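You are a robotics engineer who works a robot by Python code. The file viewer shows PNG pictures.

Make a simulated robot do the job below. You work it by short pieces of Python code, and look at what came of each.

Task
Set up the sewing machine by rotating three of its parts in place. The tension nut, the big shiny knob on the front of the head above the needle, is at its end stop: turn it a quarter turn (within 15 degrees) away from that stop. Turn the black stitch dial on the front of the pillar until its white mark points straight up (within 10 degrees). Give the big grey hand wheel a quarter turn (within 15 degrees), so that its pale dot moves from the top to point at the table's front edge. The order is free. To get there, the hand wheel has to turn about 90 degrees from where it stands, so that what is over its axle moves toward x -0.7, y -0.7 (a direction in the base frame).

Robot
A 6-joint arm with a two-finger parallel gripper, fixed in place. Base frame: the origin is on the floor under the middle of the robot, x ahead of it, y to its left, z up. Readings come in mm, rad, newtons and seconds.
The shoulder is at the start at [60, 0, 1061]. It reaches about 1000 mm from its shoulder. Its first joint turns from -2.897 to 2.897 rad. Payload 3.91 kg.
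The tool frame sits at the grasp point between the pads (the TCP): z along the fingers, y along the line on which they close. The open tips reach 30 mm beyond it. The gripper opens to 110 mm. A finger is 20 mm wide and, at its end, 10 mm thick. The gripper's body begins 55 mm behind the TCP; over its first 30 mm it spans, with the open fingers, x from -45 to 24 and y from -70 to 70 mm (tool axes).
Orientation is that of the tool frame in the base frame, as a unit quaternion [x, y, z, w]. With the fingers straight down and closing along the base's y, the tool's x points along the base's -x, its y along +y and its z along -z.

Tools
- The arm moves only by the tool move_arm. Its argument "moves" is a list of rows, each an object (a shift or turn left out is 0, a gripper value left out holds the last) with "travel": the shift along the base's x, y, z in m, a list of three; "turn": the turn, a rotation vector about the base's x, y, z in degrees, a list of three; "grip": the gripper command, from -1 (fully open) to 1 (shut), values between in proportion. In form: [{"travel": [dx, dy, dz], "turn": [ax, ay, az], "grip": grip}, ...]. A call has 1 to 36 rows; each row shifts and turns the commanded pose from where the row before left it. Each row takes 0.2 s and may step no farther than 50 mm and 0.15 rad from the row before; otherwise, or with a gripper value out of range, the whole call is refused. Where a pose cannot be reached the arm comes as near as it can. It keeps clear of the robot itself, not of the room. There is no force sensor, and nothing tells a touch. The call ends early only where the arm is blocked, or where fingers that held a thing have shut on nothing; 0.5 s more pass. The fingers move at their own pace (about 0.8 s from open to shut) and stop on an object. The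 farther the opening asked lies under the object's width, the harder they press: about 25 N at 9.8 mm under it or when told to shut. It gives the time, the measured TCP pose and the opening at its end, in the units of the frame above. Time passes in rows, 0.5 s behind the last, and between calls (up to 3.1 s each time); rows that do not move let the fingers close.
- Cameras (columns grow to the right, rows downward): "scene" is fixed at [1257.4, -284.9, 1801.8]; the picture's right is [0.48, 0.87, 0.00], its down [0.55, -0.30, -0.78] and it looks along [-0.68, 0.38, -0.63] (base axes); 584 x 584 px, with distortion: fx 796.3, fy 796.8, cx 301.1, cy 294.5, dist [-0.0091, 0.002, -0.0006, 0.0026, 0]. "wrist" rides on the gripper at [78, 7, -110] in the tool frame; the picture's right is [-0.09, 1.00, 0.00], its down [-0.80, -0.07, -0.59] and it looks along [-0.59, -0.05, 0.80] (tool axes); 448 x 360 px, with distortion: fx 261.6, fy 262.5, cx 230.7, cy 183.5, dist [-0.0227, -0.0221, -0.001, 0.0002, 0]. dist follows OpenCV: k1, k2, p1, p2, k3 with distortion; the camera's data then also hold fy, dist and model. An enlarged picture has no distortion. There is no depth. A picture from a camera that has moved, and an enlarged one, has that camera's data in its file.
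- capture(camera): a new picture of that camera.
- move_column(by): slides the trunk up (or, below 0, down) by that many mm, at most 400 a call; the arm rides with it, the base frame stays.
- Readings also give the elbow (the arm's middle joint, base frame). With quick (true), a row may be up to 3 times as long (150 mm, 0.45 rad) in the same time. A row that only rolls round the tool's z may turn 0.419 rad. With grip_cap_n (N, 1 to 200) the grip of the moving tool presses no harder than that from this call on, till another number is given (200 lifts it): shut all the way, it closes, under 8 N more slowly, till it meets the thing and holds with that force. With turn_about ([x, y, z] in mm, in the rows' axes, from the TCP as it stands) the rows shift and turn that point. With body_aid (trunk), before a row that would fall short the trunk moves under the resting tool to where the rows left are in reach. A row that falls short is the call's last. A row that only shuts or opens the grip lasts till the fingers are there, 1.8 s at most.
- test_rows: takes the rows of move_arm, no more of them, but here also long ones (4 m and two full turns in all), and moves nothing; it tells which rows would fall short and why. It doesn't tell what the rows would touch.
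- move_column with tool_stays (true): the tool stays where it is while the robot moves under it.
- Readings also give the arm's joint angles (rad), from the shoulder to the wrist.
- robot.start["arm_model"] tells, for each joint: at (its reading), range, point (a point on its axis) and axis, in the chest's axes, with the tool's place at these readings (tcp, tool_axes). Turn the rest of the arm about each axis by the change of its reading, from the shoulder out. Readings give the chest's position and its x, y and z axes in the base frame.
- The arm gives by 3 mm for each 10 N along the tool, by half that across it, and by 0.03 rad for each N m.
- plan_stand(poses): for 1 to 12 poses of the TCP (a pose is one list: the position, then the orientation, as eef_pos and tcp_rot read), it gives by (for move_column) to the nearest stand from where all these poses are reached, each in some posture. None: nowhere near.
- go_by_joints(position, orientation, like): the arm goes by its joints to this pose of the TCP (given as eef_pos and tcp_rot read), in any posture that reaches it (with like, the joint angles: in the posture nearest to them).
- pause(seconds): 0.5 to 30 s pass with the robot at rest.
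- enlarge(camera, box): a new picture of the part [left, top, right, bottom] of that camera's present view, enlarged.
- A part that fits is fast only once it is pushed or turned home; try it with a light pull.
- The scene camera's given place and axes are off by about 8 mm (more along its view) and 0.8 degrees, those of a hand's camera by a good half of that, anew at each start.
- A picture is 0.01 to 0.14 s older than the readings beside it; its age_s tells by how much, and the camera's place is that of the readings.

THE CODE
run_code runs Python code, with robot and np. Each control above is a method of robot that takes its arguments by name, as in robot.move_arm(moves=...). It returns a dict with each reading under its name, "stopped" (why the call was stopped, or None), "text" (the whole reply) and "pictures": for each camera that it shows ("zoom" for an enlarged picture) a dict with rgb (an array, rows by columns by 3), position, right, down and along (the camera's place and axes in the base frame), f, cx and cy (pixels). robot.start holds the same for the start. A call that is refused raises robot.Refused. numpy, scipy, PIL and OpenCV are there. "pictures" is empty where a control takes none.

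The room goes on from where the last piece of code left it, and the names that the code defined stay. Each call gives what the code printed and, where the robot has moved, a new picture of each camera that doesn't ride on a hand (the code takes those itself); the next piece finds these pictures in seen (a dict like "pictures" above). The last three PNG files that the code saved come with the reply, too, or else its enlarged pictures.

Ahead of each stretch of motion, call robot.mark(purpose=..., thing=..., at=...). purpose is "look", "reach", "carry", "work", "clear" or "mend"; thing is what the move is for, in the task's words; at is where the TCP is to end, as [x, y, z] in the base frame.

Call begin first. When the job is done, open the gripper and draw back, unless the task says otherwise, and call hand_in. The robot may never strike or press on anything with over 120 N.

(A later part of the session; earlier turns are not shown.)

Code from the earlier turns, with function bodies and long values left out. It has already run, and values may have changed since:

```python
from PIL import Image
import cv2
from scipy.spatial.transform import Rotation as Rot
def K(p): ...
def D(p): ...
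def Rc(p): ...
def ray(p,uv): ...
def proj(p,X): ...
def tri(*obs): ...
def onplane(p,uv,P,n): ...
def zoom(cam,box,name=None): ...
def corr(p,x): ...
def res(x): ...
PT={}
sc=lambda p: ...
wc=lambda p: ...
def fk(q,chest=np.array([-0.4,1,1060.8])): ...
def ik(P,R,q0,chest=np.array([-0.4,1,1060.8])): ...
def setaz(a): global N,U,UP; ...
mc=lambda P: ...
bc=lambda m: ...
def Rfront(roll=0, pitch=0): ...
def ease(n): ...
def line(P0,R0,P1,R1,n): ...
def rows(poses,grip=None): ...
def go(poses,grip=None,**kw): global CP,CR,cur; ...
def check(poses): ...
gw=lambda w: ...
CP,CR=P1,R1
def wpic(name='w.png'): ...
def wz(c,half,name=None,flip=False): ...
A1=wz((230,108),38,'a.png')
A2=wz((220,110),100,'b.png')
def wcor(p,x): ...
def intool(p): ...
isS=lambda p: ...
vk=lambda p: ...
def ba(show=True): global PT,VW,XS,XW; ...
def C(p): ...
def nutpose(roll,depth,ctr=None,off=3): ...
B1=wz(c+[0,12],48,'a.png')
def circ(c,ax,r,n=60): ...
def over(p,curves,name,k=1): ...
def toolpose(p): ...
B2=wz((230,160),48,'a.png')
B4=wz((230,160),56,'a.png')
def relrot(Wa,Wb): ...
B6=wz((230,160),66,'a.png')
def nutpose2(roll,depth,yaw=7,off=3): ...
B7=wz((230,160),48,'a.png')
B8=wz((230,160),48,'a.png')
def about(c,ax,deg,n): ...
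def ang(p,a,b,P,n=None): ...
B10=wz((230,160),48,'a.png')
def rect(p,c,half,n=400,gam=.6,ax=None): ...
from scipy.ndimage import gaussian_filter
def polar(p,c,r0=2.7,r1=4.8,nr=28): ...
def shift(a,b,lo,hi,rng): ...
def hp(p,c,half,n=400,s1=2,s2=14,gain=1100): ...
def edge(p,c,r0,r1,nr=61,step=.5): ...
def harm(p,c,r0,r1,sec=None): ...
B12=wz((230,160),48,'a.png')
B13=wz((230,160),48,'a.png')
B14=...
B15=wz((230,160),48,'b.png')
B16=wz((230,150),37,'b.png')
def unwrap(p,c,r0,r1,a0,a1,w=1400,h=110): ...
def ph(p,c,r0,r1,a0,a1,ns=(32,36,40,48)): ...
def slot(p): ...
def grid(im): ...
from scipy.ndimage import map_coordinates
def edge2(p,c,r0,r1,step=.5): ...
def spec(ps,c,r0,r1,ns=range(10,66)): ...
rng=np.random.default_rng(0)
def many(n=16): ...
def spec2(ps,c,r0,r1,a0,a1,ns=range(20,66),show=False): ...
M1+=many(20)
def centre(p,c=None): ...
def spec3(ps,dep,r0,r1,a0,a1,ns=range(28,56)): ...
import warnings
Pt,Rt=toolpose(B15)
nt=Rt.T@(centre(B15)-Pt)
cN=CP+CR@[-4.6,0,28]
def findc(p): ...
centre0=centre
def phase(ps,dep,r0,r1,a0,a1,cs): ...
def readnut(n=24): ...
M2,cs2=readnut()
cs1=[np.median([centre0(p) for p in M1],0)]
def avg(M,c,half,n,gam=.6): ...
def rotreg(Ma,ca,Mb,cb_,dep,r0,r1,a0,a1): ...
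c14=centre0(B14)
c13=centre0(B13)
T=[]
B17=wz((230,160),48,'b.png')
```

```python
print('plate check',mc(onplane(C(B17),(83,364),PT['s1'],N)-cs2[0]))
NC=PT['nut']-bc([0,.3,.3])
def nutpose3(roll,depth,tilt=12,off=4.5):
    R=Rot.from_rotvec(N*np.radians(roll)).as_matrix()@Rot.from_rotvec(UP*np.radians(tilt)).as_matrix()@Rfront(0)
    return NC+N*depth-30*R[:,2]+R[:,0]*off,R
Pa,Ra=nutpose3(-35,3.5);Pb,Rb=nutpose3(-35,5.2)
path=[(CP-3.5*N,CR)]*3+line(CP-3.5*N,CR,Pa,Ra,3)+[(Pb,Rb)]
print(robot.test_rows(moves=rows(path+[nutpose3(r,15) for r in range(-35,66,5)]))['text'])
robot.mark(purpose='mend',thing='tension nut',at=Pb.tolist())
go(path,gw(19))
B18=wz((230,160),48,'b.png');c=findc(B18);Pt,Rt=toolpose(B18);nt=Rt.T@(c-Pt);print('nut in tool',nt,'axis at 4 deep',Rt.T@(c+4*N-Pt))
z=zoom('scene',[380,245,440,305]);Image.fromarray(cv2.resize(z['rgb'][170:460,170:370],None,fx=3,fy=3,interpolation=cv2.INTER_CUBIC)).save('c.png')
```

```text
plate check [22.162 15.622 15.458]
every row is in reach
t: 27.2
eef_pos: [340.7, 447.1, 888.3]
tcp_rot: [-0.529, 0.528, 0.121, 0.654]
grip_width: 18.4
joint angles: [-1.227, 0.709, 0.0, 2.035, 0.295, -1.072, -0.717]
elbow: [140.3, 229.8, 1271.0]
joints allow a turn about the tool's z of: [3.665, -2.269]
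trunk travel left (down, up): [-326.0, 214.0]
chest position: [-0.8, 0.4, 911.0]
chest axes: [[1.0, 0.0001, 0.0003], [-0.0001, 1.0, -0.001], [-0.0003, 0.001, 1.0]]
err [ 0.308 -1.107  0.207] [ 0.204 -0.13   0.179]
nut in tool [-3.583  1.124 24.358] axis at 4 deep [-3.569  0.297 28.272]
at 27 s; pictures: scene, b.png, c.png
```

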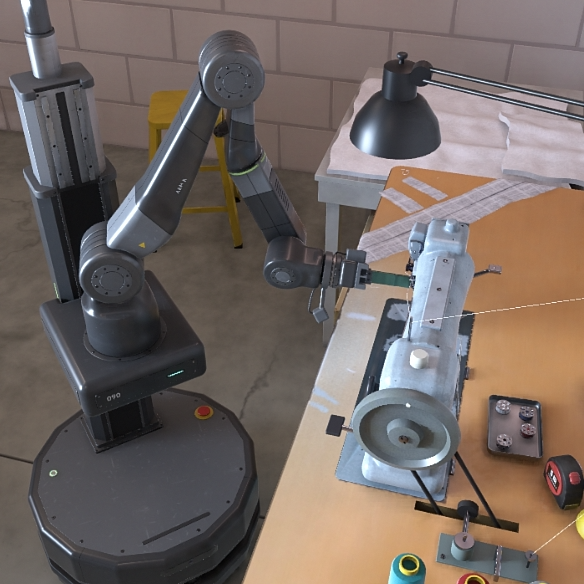

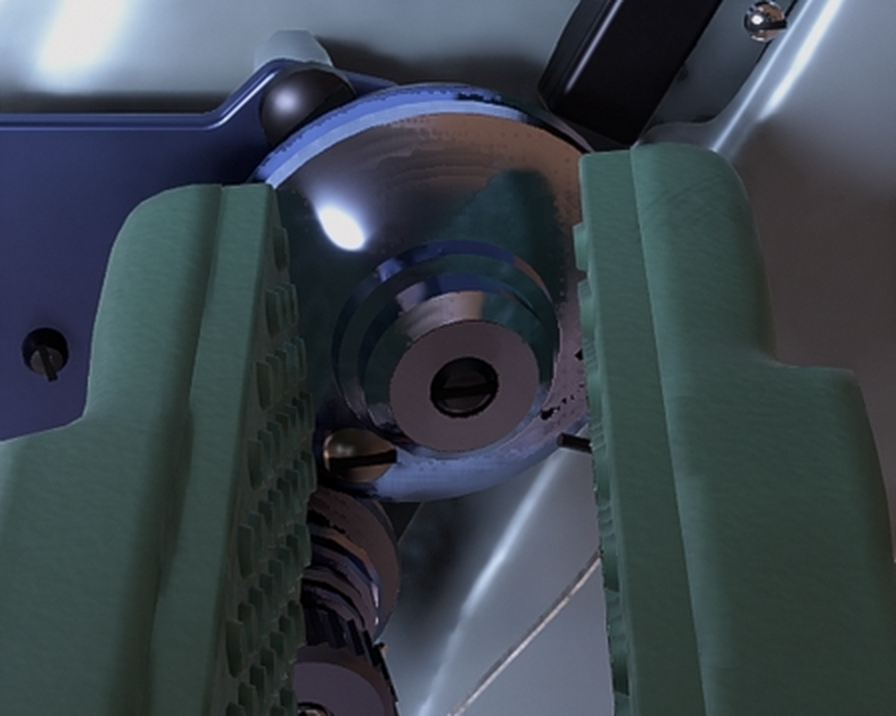

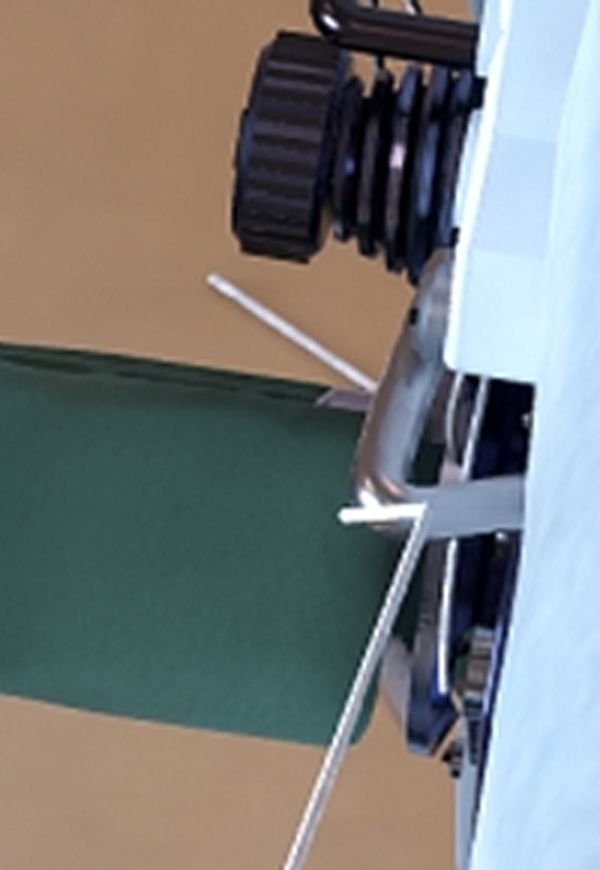

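```python
def s1c(p,u):
    c=onplane(C(p),u,PT['s1'],N)
    for i in range(3):
        g=rect(p,c,2.6,105,1)[...,2].astype(float);y,x=np.mgrid[-2.6:2.6:105j,-2.6:2.6:105j];bg=np.median(g[np.hypot(x,y)>2.3])
        from scipy.ndimage import binary_fill_holes
        m=binary_fill_holes(g<bg*.6);c=c+x[m].mean()*U-y[m].mean()*UP
    return c
for nm,p,u in(('B12',B12,(66,373)),('B13',B13,(85,376)),('B15',B15,(77,352)),('B17',B17,(83,364)),('B18',B18,(45,351))):
    c=findc(p);d=mc(s1c(p,u)-c);print(nm,p['position'],d,round(np.degrees(np.arctan2(d[0],d[2])),2),spec3([p],0,4.85,5.55,30,280)[-1] if nm not in('B17','B18') else phase([p],0,4.85,5.55,30,280,[c]))
print(M1[0]['position'],M2[0]['position'],M2[0]['right'],B17['right'])
def lineang(M,c,dep,a,b,w=1.2):
    a=c+dep*N+a[0]*U+a[1]*UP;b=c+dep*N+b[0]*U+b[1]*UP;L=np.linalg.norm(b-a);e=(b-a)/L;n=np.cross(N,e);out=[]
    for p in M:
        t=np.linspace(0,L,80);v=np.linspace(-w,w,61);X=a+t[None,:,None]*e+v[:,None,None]*n
        uv=proj(C(p),X.reshape(-1,3)).reshape(61,80,2)
        if uv.min()<0 or uv[...,0].max()>890 or uv[...,1].max()>710:continue
        g=map_coordinates(p['rgb'].astype(float).mean(2),[uv[...,1],uv[...,0]],order=1);d=np.abs(np.gradient(gaussian_filter(g,1.5),axis=0))**4
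        out.append(np.degrees(np.polyfit(t,(d*v[:,None]).sum(0)/d.sum(0),1)[0]))
    return np.round(np.mean(out),2),len(out)
M3,cs3=readnut()
T=[]
for M,c in(([B14],c14),(M1,cs1[0]),(M2,cs2[0]),(M3,cs3[0])):T.append(grid(np.repeat(avg(M,c+16.5*N,35,700,.6).astype(np.uint8)[...,None],3,2)))
Image.fromarray(np.vstack([np.hstack(T[:2]),np.hstack(T[2:])])).save('b.png')
```

```text
B12 [289.5 347.9 810.6] [21.641 15.622 15.616] 54.19 (40, 0.0047, 0.6)
B13 [291.  348.5 810. ] [21.504 15.622 15.636] 53.98 (40, 0.008, -0.5)
B15 [294.6 340.7 813.3] [21.597 15.622 15.642] 54.09 (40, 0.0061, -0.2)
B17 [289.6 344.1 809.5] [22.093 15.622 15.536] 54.88 top 33 amp 0.0015 phase 8.8
B18 [307.2 330.  833.4] [21.435 15.622 15.471] 54.18 top 41 amp 0.0096 phase 7.1
[294.6 340.7 813.3] [289.6 344.1 809.5] [-0.728  0.59  -0.349] [-0.728  0.59  -0.349]
face top 28 amp 0.0039 phase 8.6 | rim top 40 amp 0.0172 phase 8.9
nut in tool [-3.603  1.123 24.358] lag [0.197 0.076 0.055]
at 27 s; pictures: a.png, b.png
```

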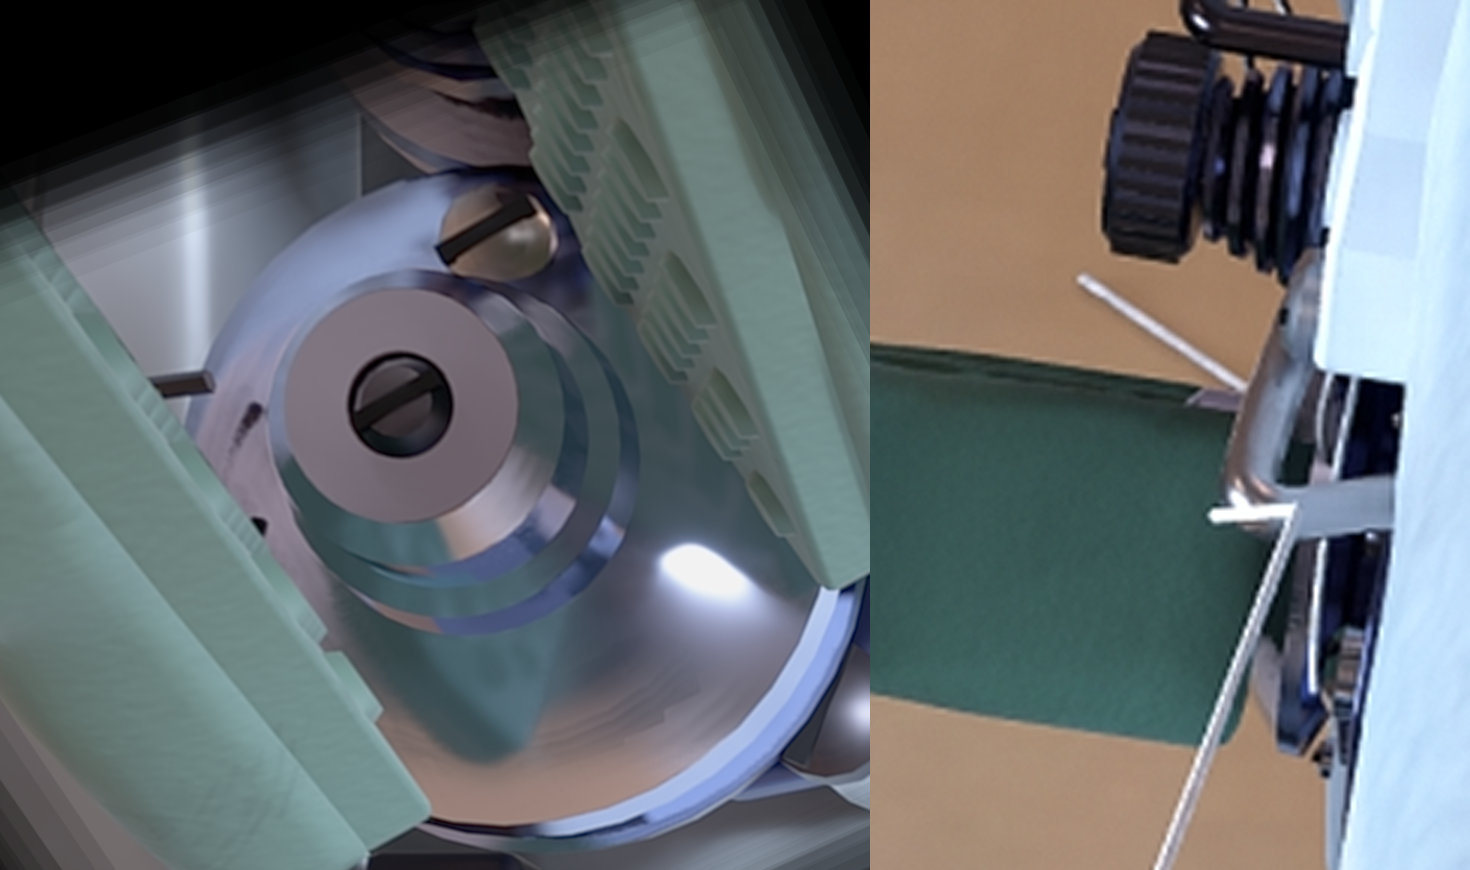

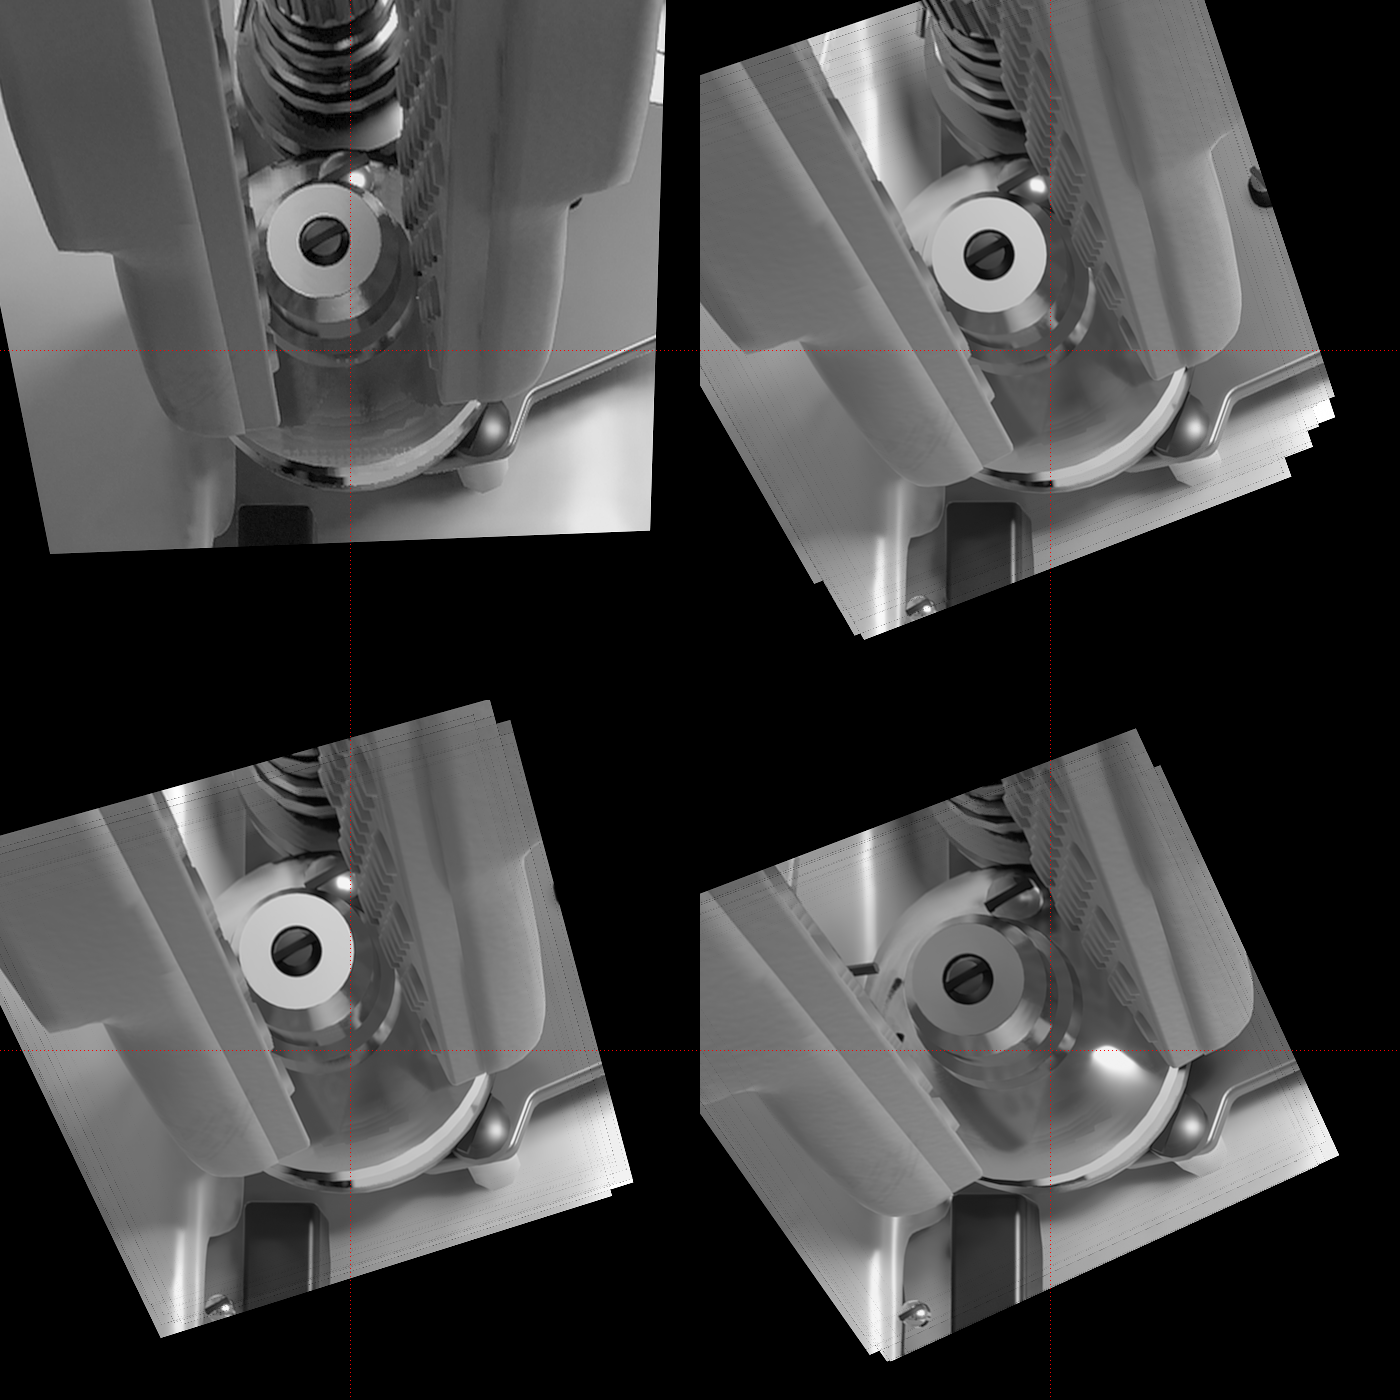

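```python
robot.mark(purpose='work',thing='tension nut',at=CP.tolist())
cN=CP+CR@[-4.0,0,29]
go([(CP,CR)],1,grip_cap_n=200)
PUSH=9
path=[(CP+N*PUSH*t,CR) for t in(.4,.8,1)]+[(P+N*PUSH,R) for P,R in about(cN,N,13,5)]
go(path)
B19=wz((230,160),48,'b.png')
M4,cs4=readnut()
```

```text
t: 28.4
eef_pos: [340.7, 446.8, 888.7]
tcp_rot: [-0.527, 0.531, 0.119, 0.653]
grip_width: 14.7
joint angles: [-1.23, 0.705, 0.0, 2.033, 0.307, -1.065, -0.719]
elbow: [140.5, 227.8, 1276.4]
joints allow a turn about the tool's z of: [3.665, -2.269]
trunk travel left (down, up): [-326.0, 214.0]
chest position: [-0.7, 0.3, 911.0]
chest axes: [[1.0, -0.0001, 0.0002], [0.0001, 1.0, -0.0009], [-0.0002, 0.0009, 1.0]]
err [ 0.518 -1.321  0.607] [ 0.017 -0.045 -0.26 ]
t: 30.3
eef_pos: [340.3, 445.2, 886.4]
tcp_rot: [-0.469, 0.562, 0.202, 0.65]
grip_width: 13.9
joint angles: [-1.211, 0.745, 0.0, 2.044, 0.237, -1.154, -0.475]
elbow: [148.5, 237.6, 1264.0]
joints allow a turn about the tool's z of: [3.491, -2.443]
trunk travel left (down, up): [-326.0, 214.0]
chest position: [-1.6, -1.1, 912.1]
chest axes: [[1.0, 0.0, 0.0017], [0.0, 1.0, 0.0007], [-0.0017, -0.0007, 1.0]]
err [  1.499 -11.743  -0.061] [ 0.5   -0.935  0.537]
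face top 40 amp 0.0078 phase 1.1 | rim top 41 amp 0.0232 phase 0.4
nut in tool [-4.326  1.435 27.2  ] lag [ 0.499 -0.781  0.608]
at 30 s; pictures: scene, b.png, a.png
```

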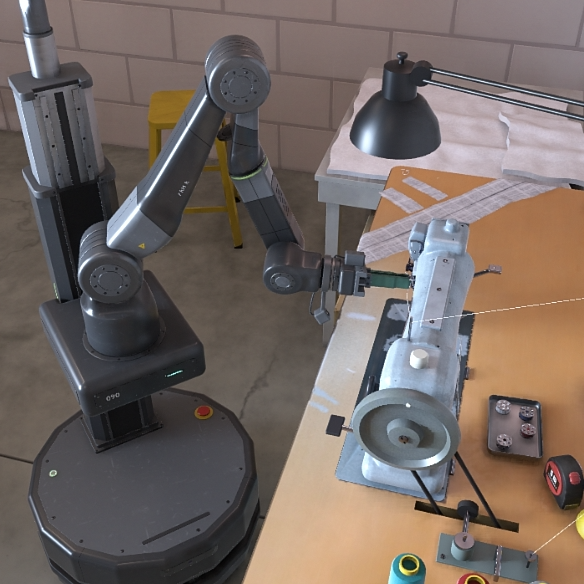

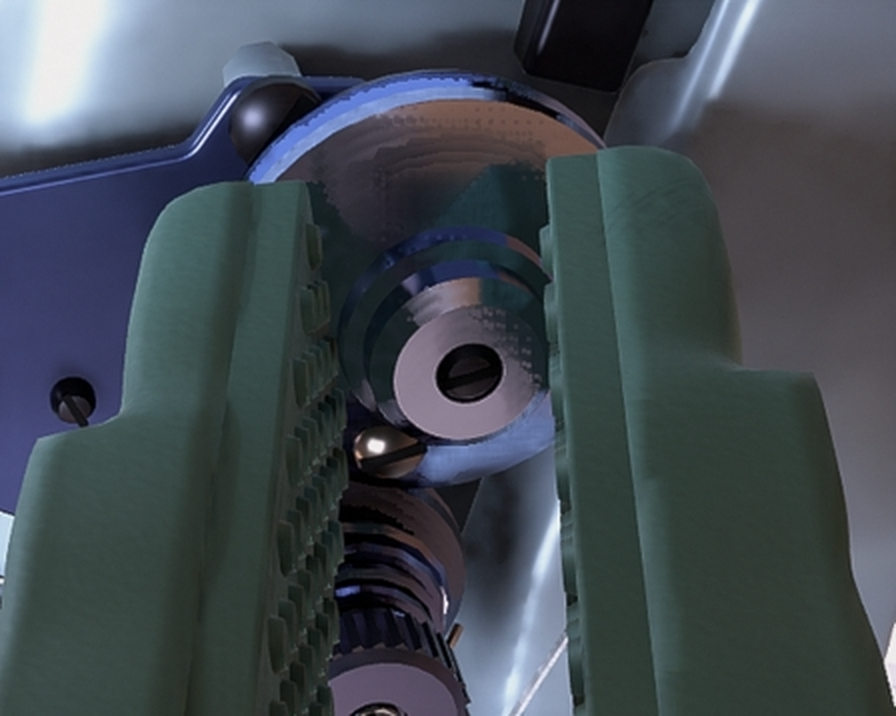

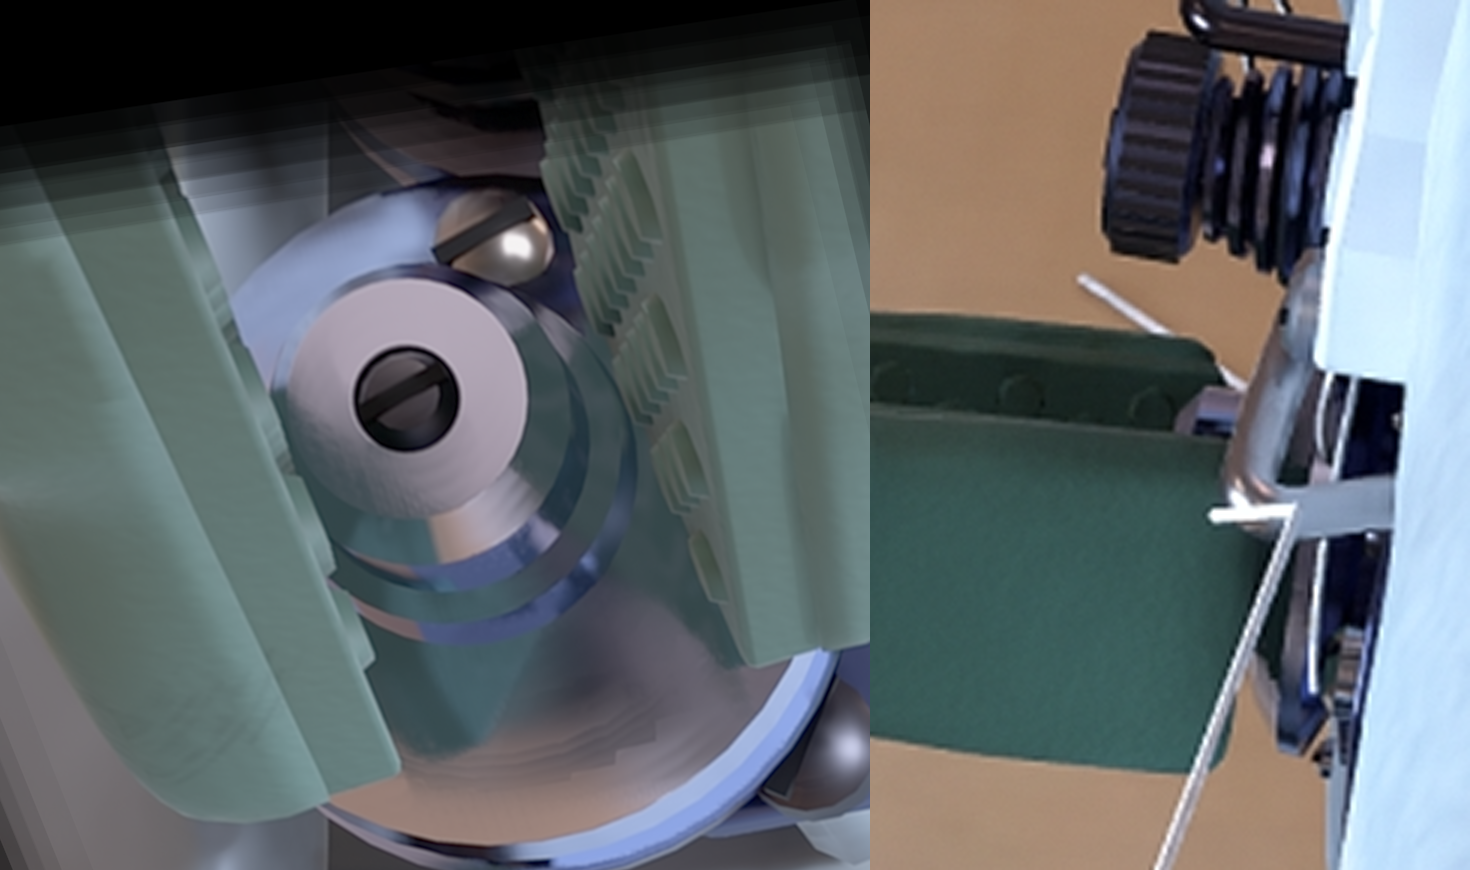

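```python
go(about(cN,N,-16,6))
B20=wz((230,160),48,'b.png')
M5,cs5=readnut()
```

```text
t: 31.7
eef_pos: [340.1, 446.6, 890.2]
tcp_rot: [-0.541, 0.522, 0.106, 0.651]
grip_width: 13.9
joint angles: [-1.229, 0.698, 0.0, 2.03, 0.307, -1.042, -0.764]
elbow: [141.2, 222.3, 1272.9]
joints allow a turn about the tool's z of: [3.665, -2.094]
trunk travel left (down, up): [-326.0, 214.0]
chest position: [-1.5, -0.9, 912.0]
chest axes: [[1.0, 0.0, 0.0016], [0.0, 1.0, 0.0005], [-0.0016, -0.0005, 1.0]]
err [  0.25  -10.885   1.729] [-0.221  0.578  0.185]
face top 36 amp 0.0021 phase 7.6 | rim top 40 amp 0.0172 phase 7.8
nut in tool [-4.605  1.538 26.682] lag [-0.358  0.692 -0.013]
at 32 s; pictures: scene, b.png, a.png
```

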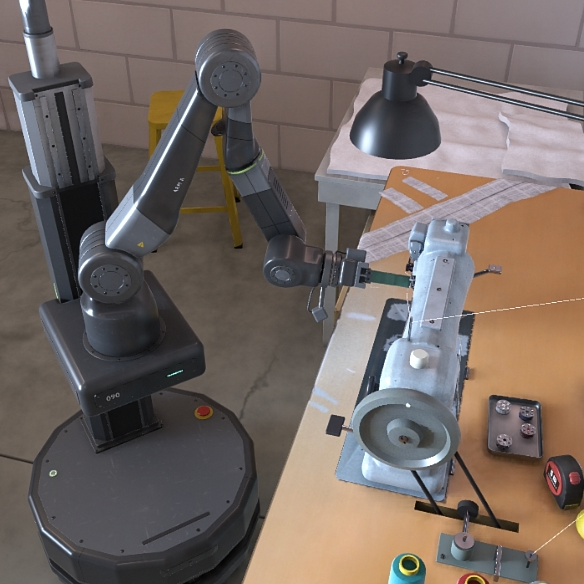

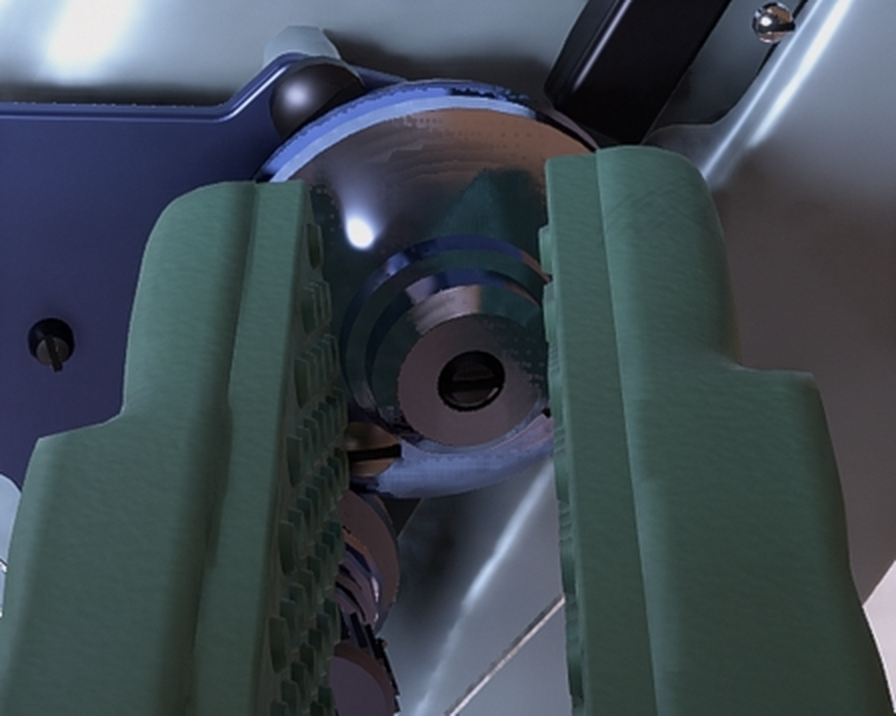

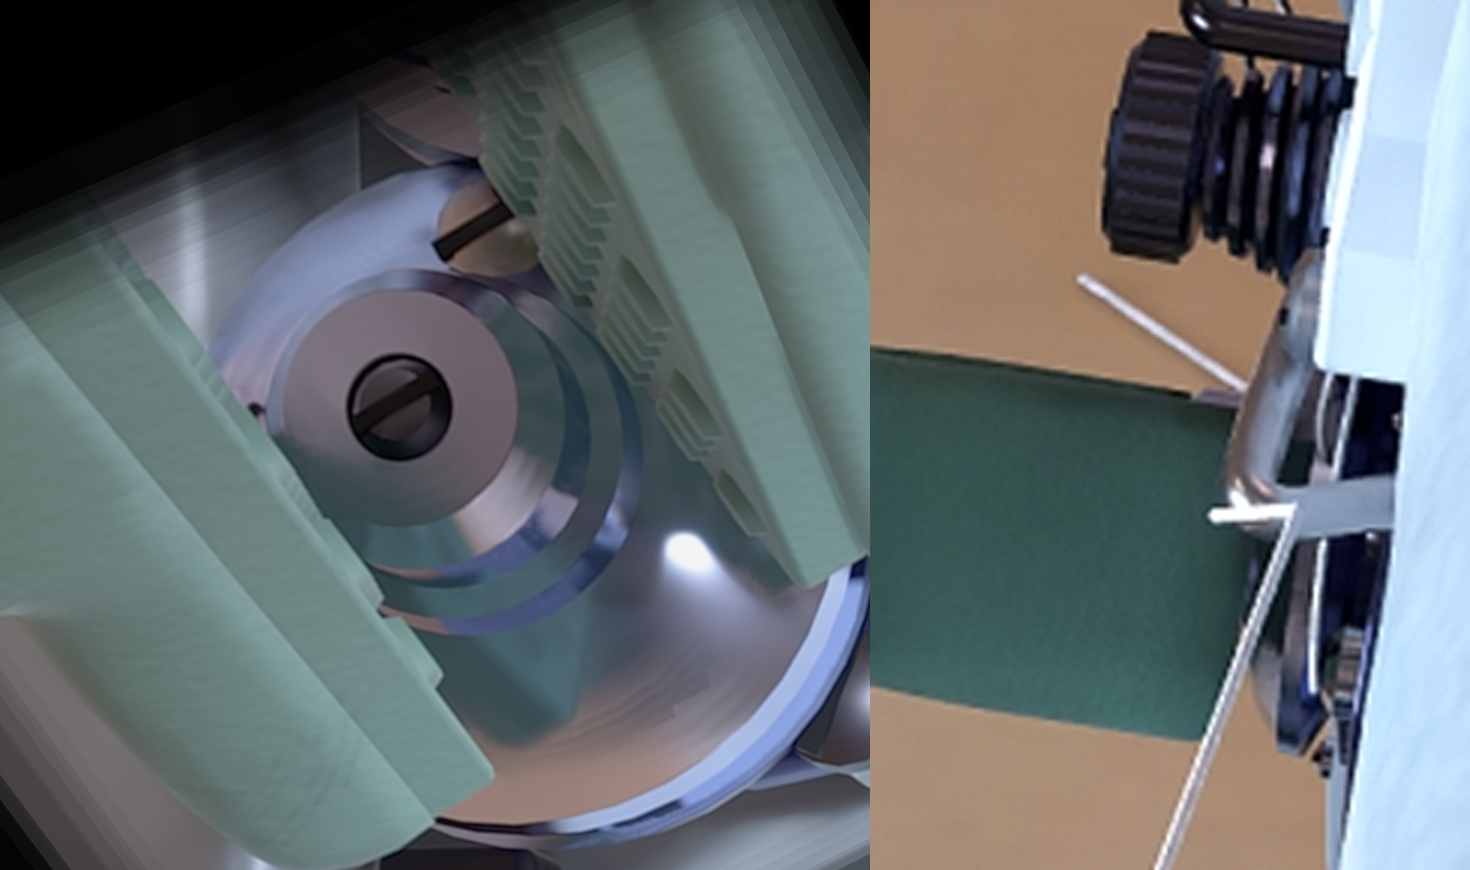

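```python
for nm,p,u in(('B18',B18,(45,351)),('B19',B19,(73,399)),('B20',B20,(51,341))):
    c=findc(p);d=mc(s1c(p,u)-c);print(nm,d,round(np.degrees(np.arctan2(d[0],d[2]))-54.15,2))
for nm,p,u in(('B1',B1,(438,428)),('B2',B2,(412,525)),('B4',B4,(402,495)),('B6',B6,(434,467)),('B7',B7,(374,558)),('B8',B8,(385,559)),('B10',B10,(385,540))):
    c=centre0(p);d=mc(onplane(C(p),u,PT['s1'],N)-c);print(nm,d,round(np.degrees(np.arctan2(d[0],d[2]))-54.15,2))
for nm,M,c in(('B12',[B12],centre0(B12)),('B13',[B13],c13),('B14',[B14],c14),('B15',[B15],cs1[0]),('B17',[B17],cs2[0]),('B18',[B18],cs3[0]),('B19',[B19],cs4[0]),('B20',[B20],cs5[0])):
    print(nm,lineang(M,c,16.5,(19.5,-4.3),(29,.3),.7))
print('slot',[rotreg(M1,cs1[0],M,cs[0],-.3,.7,1.9,0,360) for M,cs in((M2,cs2),(M3,cs3),(M4,cs4),(M5,cs5))])
T=[rect(p,PT['black']+d*N,h,450,.6) for p,d,h in((A1,0,12),(B4,0,12),(B6,0,12))]
Image.fromarray(np.hstack(T)).save('a.png')
Image.fromarray(rect(A2,PT['nut']+10*N+10*UP,75,1000,.8)).save('b.png')
```

```text
B18 [21.435 15.622 15.471] 0.03
B19 [21.911 15.622 15.3  ] 0.93
B20 [21.348 15.622 16.002] -1.0
B1 [21.673 15.622 15.685] -0.04
B2 [21.615 15.622 15.661] -0.07
B4 [21.612 15.622 15.869] -0.44
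B6 [21.523 15.622 15.67 ] -0.21
B7 [21.49  15.622 15.649] -0.21
B8 [21.643 15.622 15.764] -0.22
B10 [21.688 15.622 15.721] -0.09
B12 (np.float64(-2.91), 1)
B13 (np.float64(-4.69), 1)
B14 (np.float64(1.66), 1)
B15 (np.float64(-1.33), 1)
B17 (np.float64(2.67), 1)
B18 (np.float64(-2.28), 1)
B19 (np.float64(2.98), 1)
B20 (np.float64(0.69), 1)
slot [(np.float64(0.7), np.float64(0.98)), (np.float64(0.2), np.float64(0.83)), (np.float64(1.1), np.float64(0.96)), (np.float64(-1.2), np.float64(0.84))]
at 32 s; pictures: a.png, b.png
```

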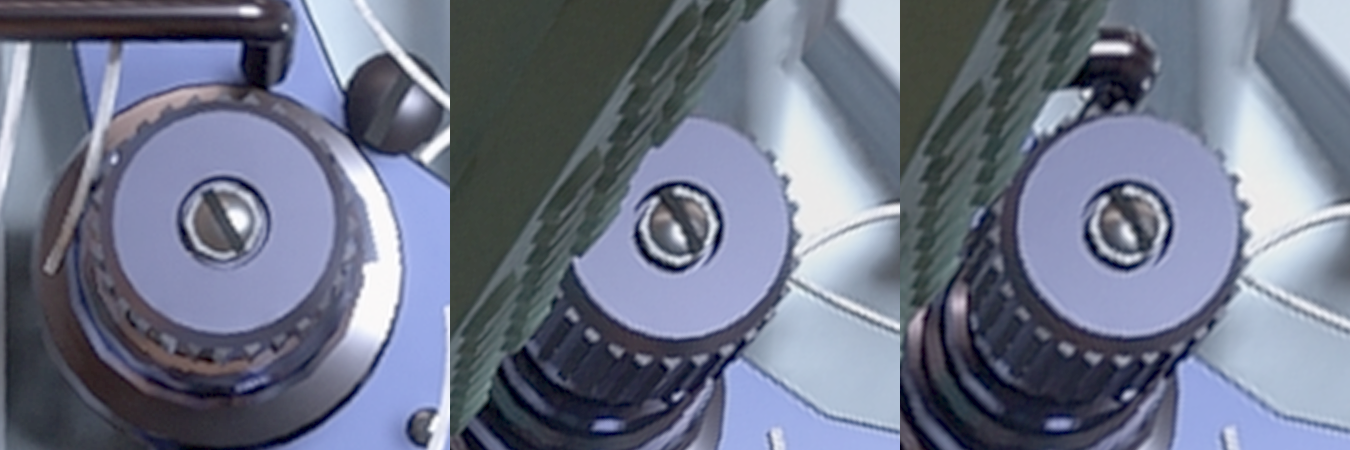

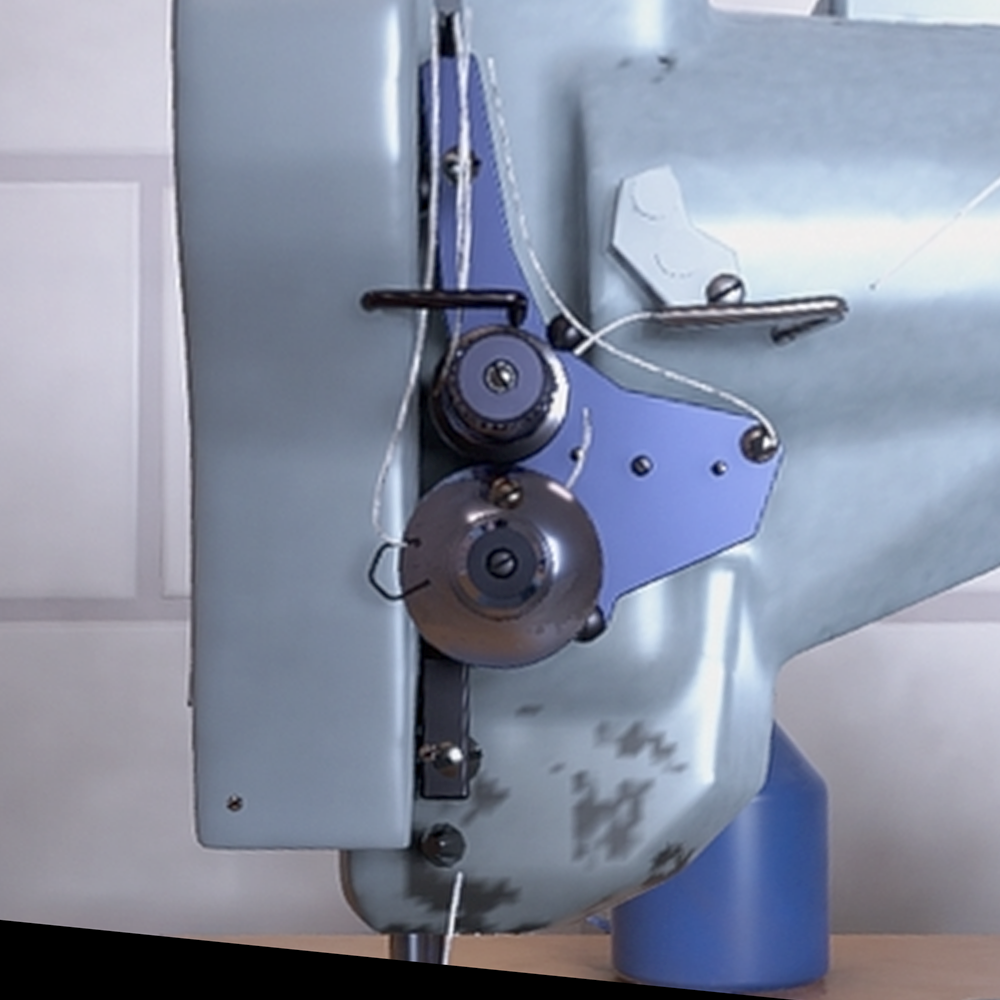

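```python
NC=PT['black']-bc([0,.0,.3])
P0_,R0_=CP.copy(),CR.copy()
Pu=P0_-10.5*N
Pa,Ra=nutpose3(-30,-7,6,2.3);Pb,Rb=nutpose3(-30,3.8,6,2.3)
Pv=Pu-15*N
path=[(P0_-6*N,R0_),(Pu,R0_),(Pu,R0_),(Pu-2*N,R0_),(Pu-9*N,R0_),(Pv,R0_)]+line(Pv,R0_,Pa,Ra,4)+line(Pa,Ra,Pb,Rb,3)
robot.mark(purpose='mend',thing='tension nut',at=Pb.tolist())
go(path,[1]+[gw(21)]*(len(path)-1))
PT['low']=PT['nut'].copy()
def upic(name='b.png'):
    p=wz((230,160),48,name);z=zoom('scene',[380,245,440,305])
    Image.fromarray(np.hstack([rect(p,PT['black'],14,870,.6),cv2.resize(z['rgb'][110:400,170:370],None,fx=3,fy=3,interpolation=cv2.INTER_CUBIC)])).save('a.png');return p
D1=upic();Pt,Rt=toolpose(D1);print(Rt.T@(PT['black']-Pt),proj(C(D1),PT['black']))
```

```text
t: 34.5
eef_pos: [331.7, 445.8, 914.2]
tcp_rot: [-0.469, 0.554, 0.125, 0.677]
grip_width: 21.3
joint angles: [-1.292, 0.66, 0.0, 2.019, 0.459, -1.096, -0.716]
elbow: [122.2, 214.0, 1282.7]
joints allow a turn about the tool's z of: [3.665, -2.269]
trunk travel left (down, up): [-326.0, 214.0]
chest position: [0.1, 2.2, 912.4]
chest axes: [[1.0, 0.0, 0.0001], [0.0, 1.0, -0.0012], [-0.0001, 0.0012, 1.0]]
err [-1.074 -1.169  0.39 ] [-0.042  0.071  0.007]
[-1.711  0.255 26.094] [[447.715 349.72 ]]
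at 35 s; pictures: scene, b.png, a.png
```

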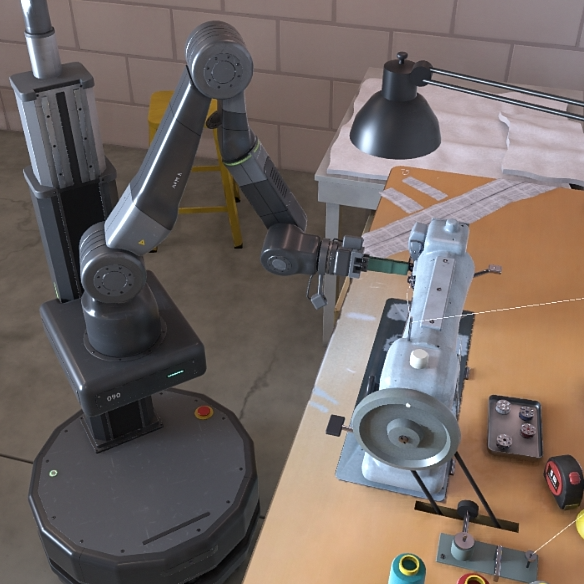

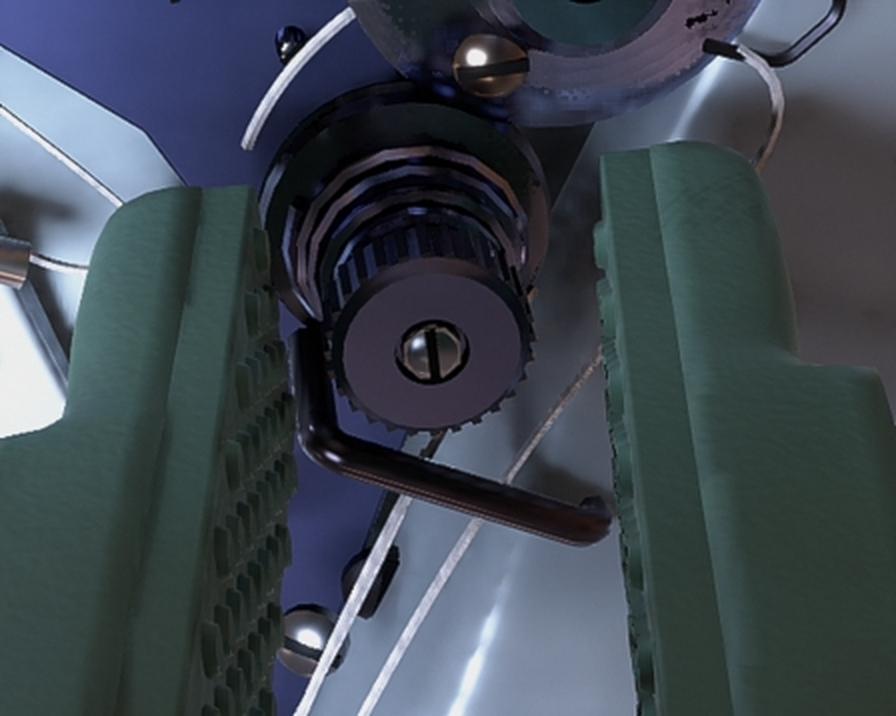

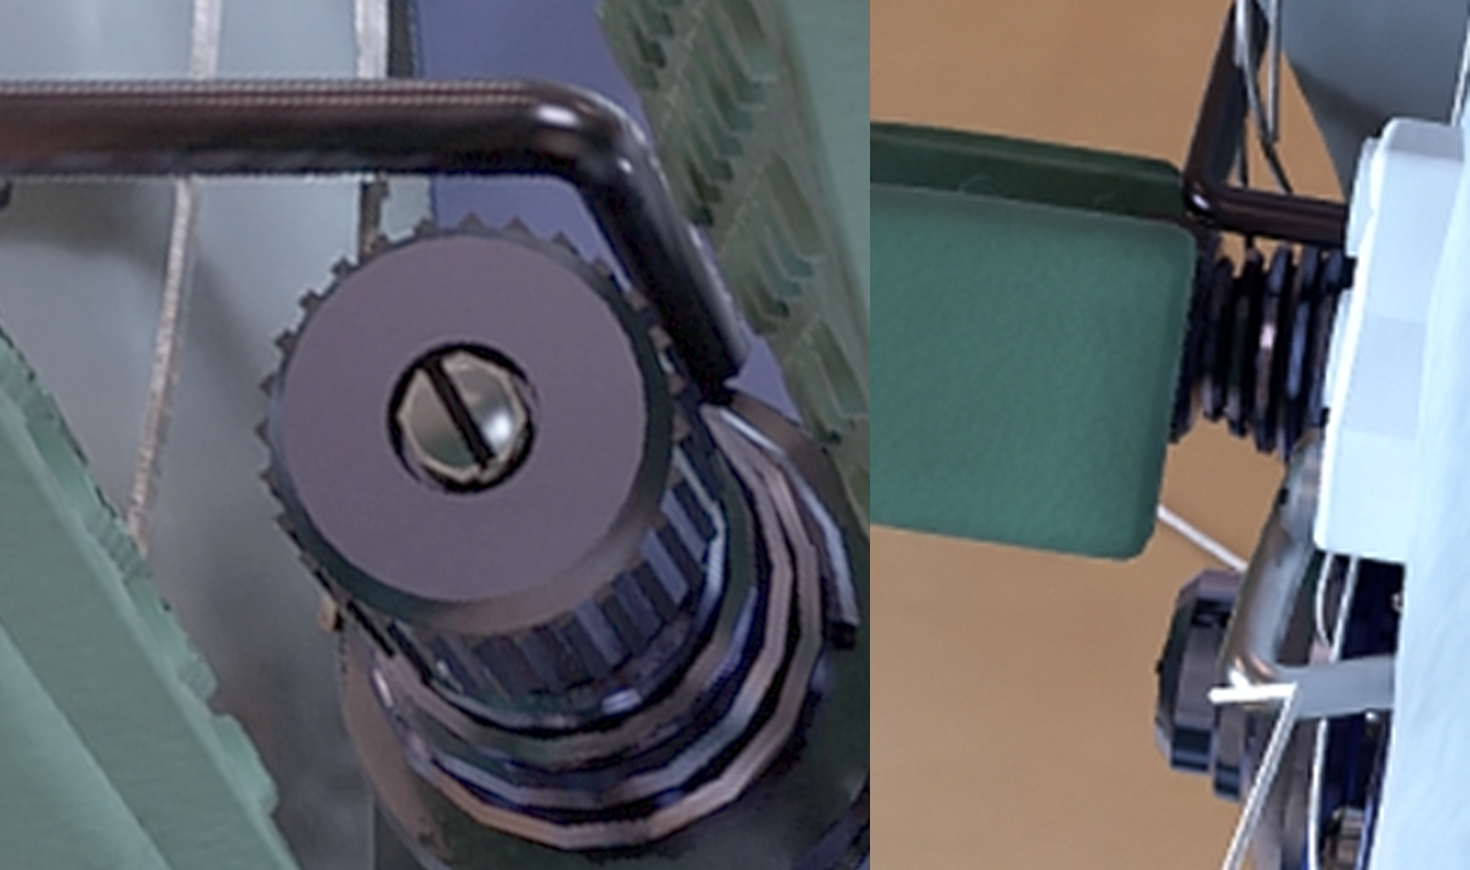

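```python
robot.mark(purpose='work',thing='tension nut',at=CP.tolist())
Pc=CP-0.8*CR[:,1]
go([(Pc,CR),(Pc,CR)],1,grip_cap_n=14)
D2=upic(None)
cN=CP+CR@[-2.2,0,28.5]
go(about(cN,N,8,3))
D3=upic()
Image.fromarray(np.hstack([rect(p,PT['black'],10,700,.55) for p in(D2,D3)])).save('c.png')
```

```text
t: 36.0
eef_pos: [332.8, 445.1, 914.1]
tcp_rot: [-0.468, 0.557, 0.123, 0.675]
grip_width: 13.9
joint angles: [-1.292, 0.654, 0.0, 2.014, 0.471, -1.084, -0.726]
elbow: [122.6, 212.9, 1280.1]
joints allow a turn about the tool's z of: [3.665, -2.269]
trunk travel left (down, up): [-326.0, 214.0]
chest position: [0.3, 2.1, 912.4]
chest axes: [[1.0, 0.0, -0.0001], [0.0, 1.0, -0.0011], [0.0001, 0.0011, 1.0]]
err [-0.488 -0.981 -0.108] [-0.371  0.121 -0.345]
t: 37.0
eef_pos: [331.8, 445.8, 913.5]
tcp_rot: [-0.429, 0.581, 0.171, 0.671]
grip_width: 13.9
joint angles: [-1.29, 0.667, 0.0, 2.019, 0.454, -1.115, -0.578]
elbow: [119.7, 218.5, 1278.8]
joints allow a turn about the tool's z of: [3.491, -2.443]
trunk travel left (down, up): [-326.0, 214.0]
chest position: [0.2, 2.2, 912.4]
chest axes: [[1.0, 0.0001, 0.0], [-0.0001, 1.0, -0.0012], [0.0, 0.0012, 1.0]]
err [-1.598 -1.183 -0.2  ] [-0.143 -0.268 -0.317]
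at 37 s; pictures: scene, b.png, a.png, c.png
```

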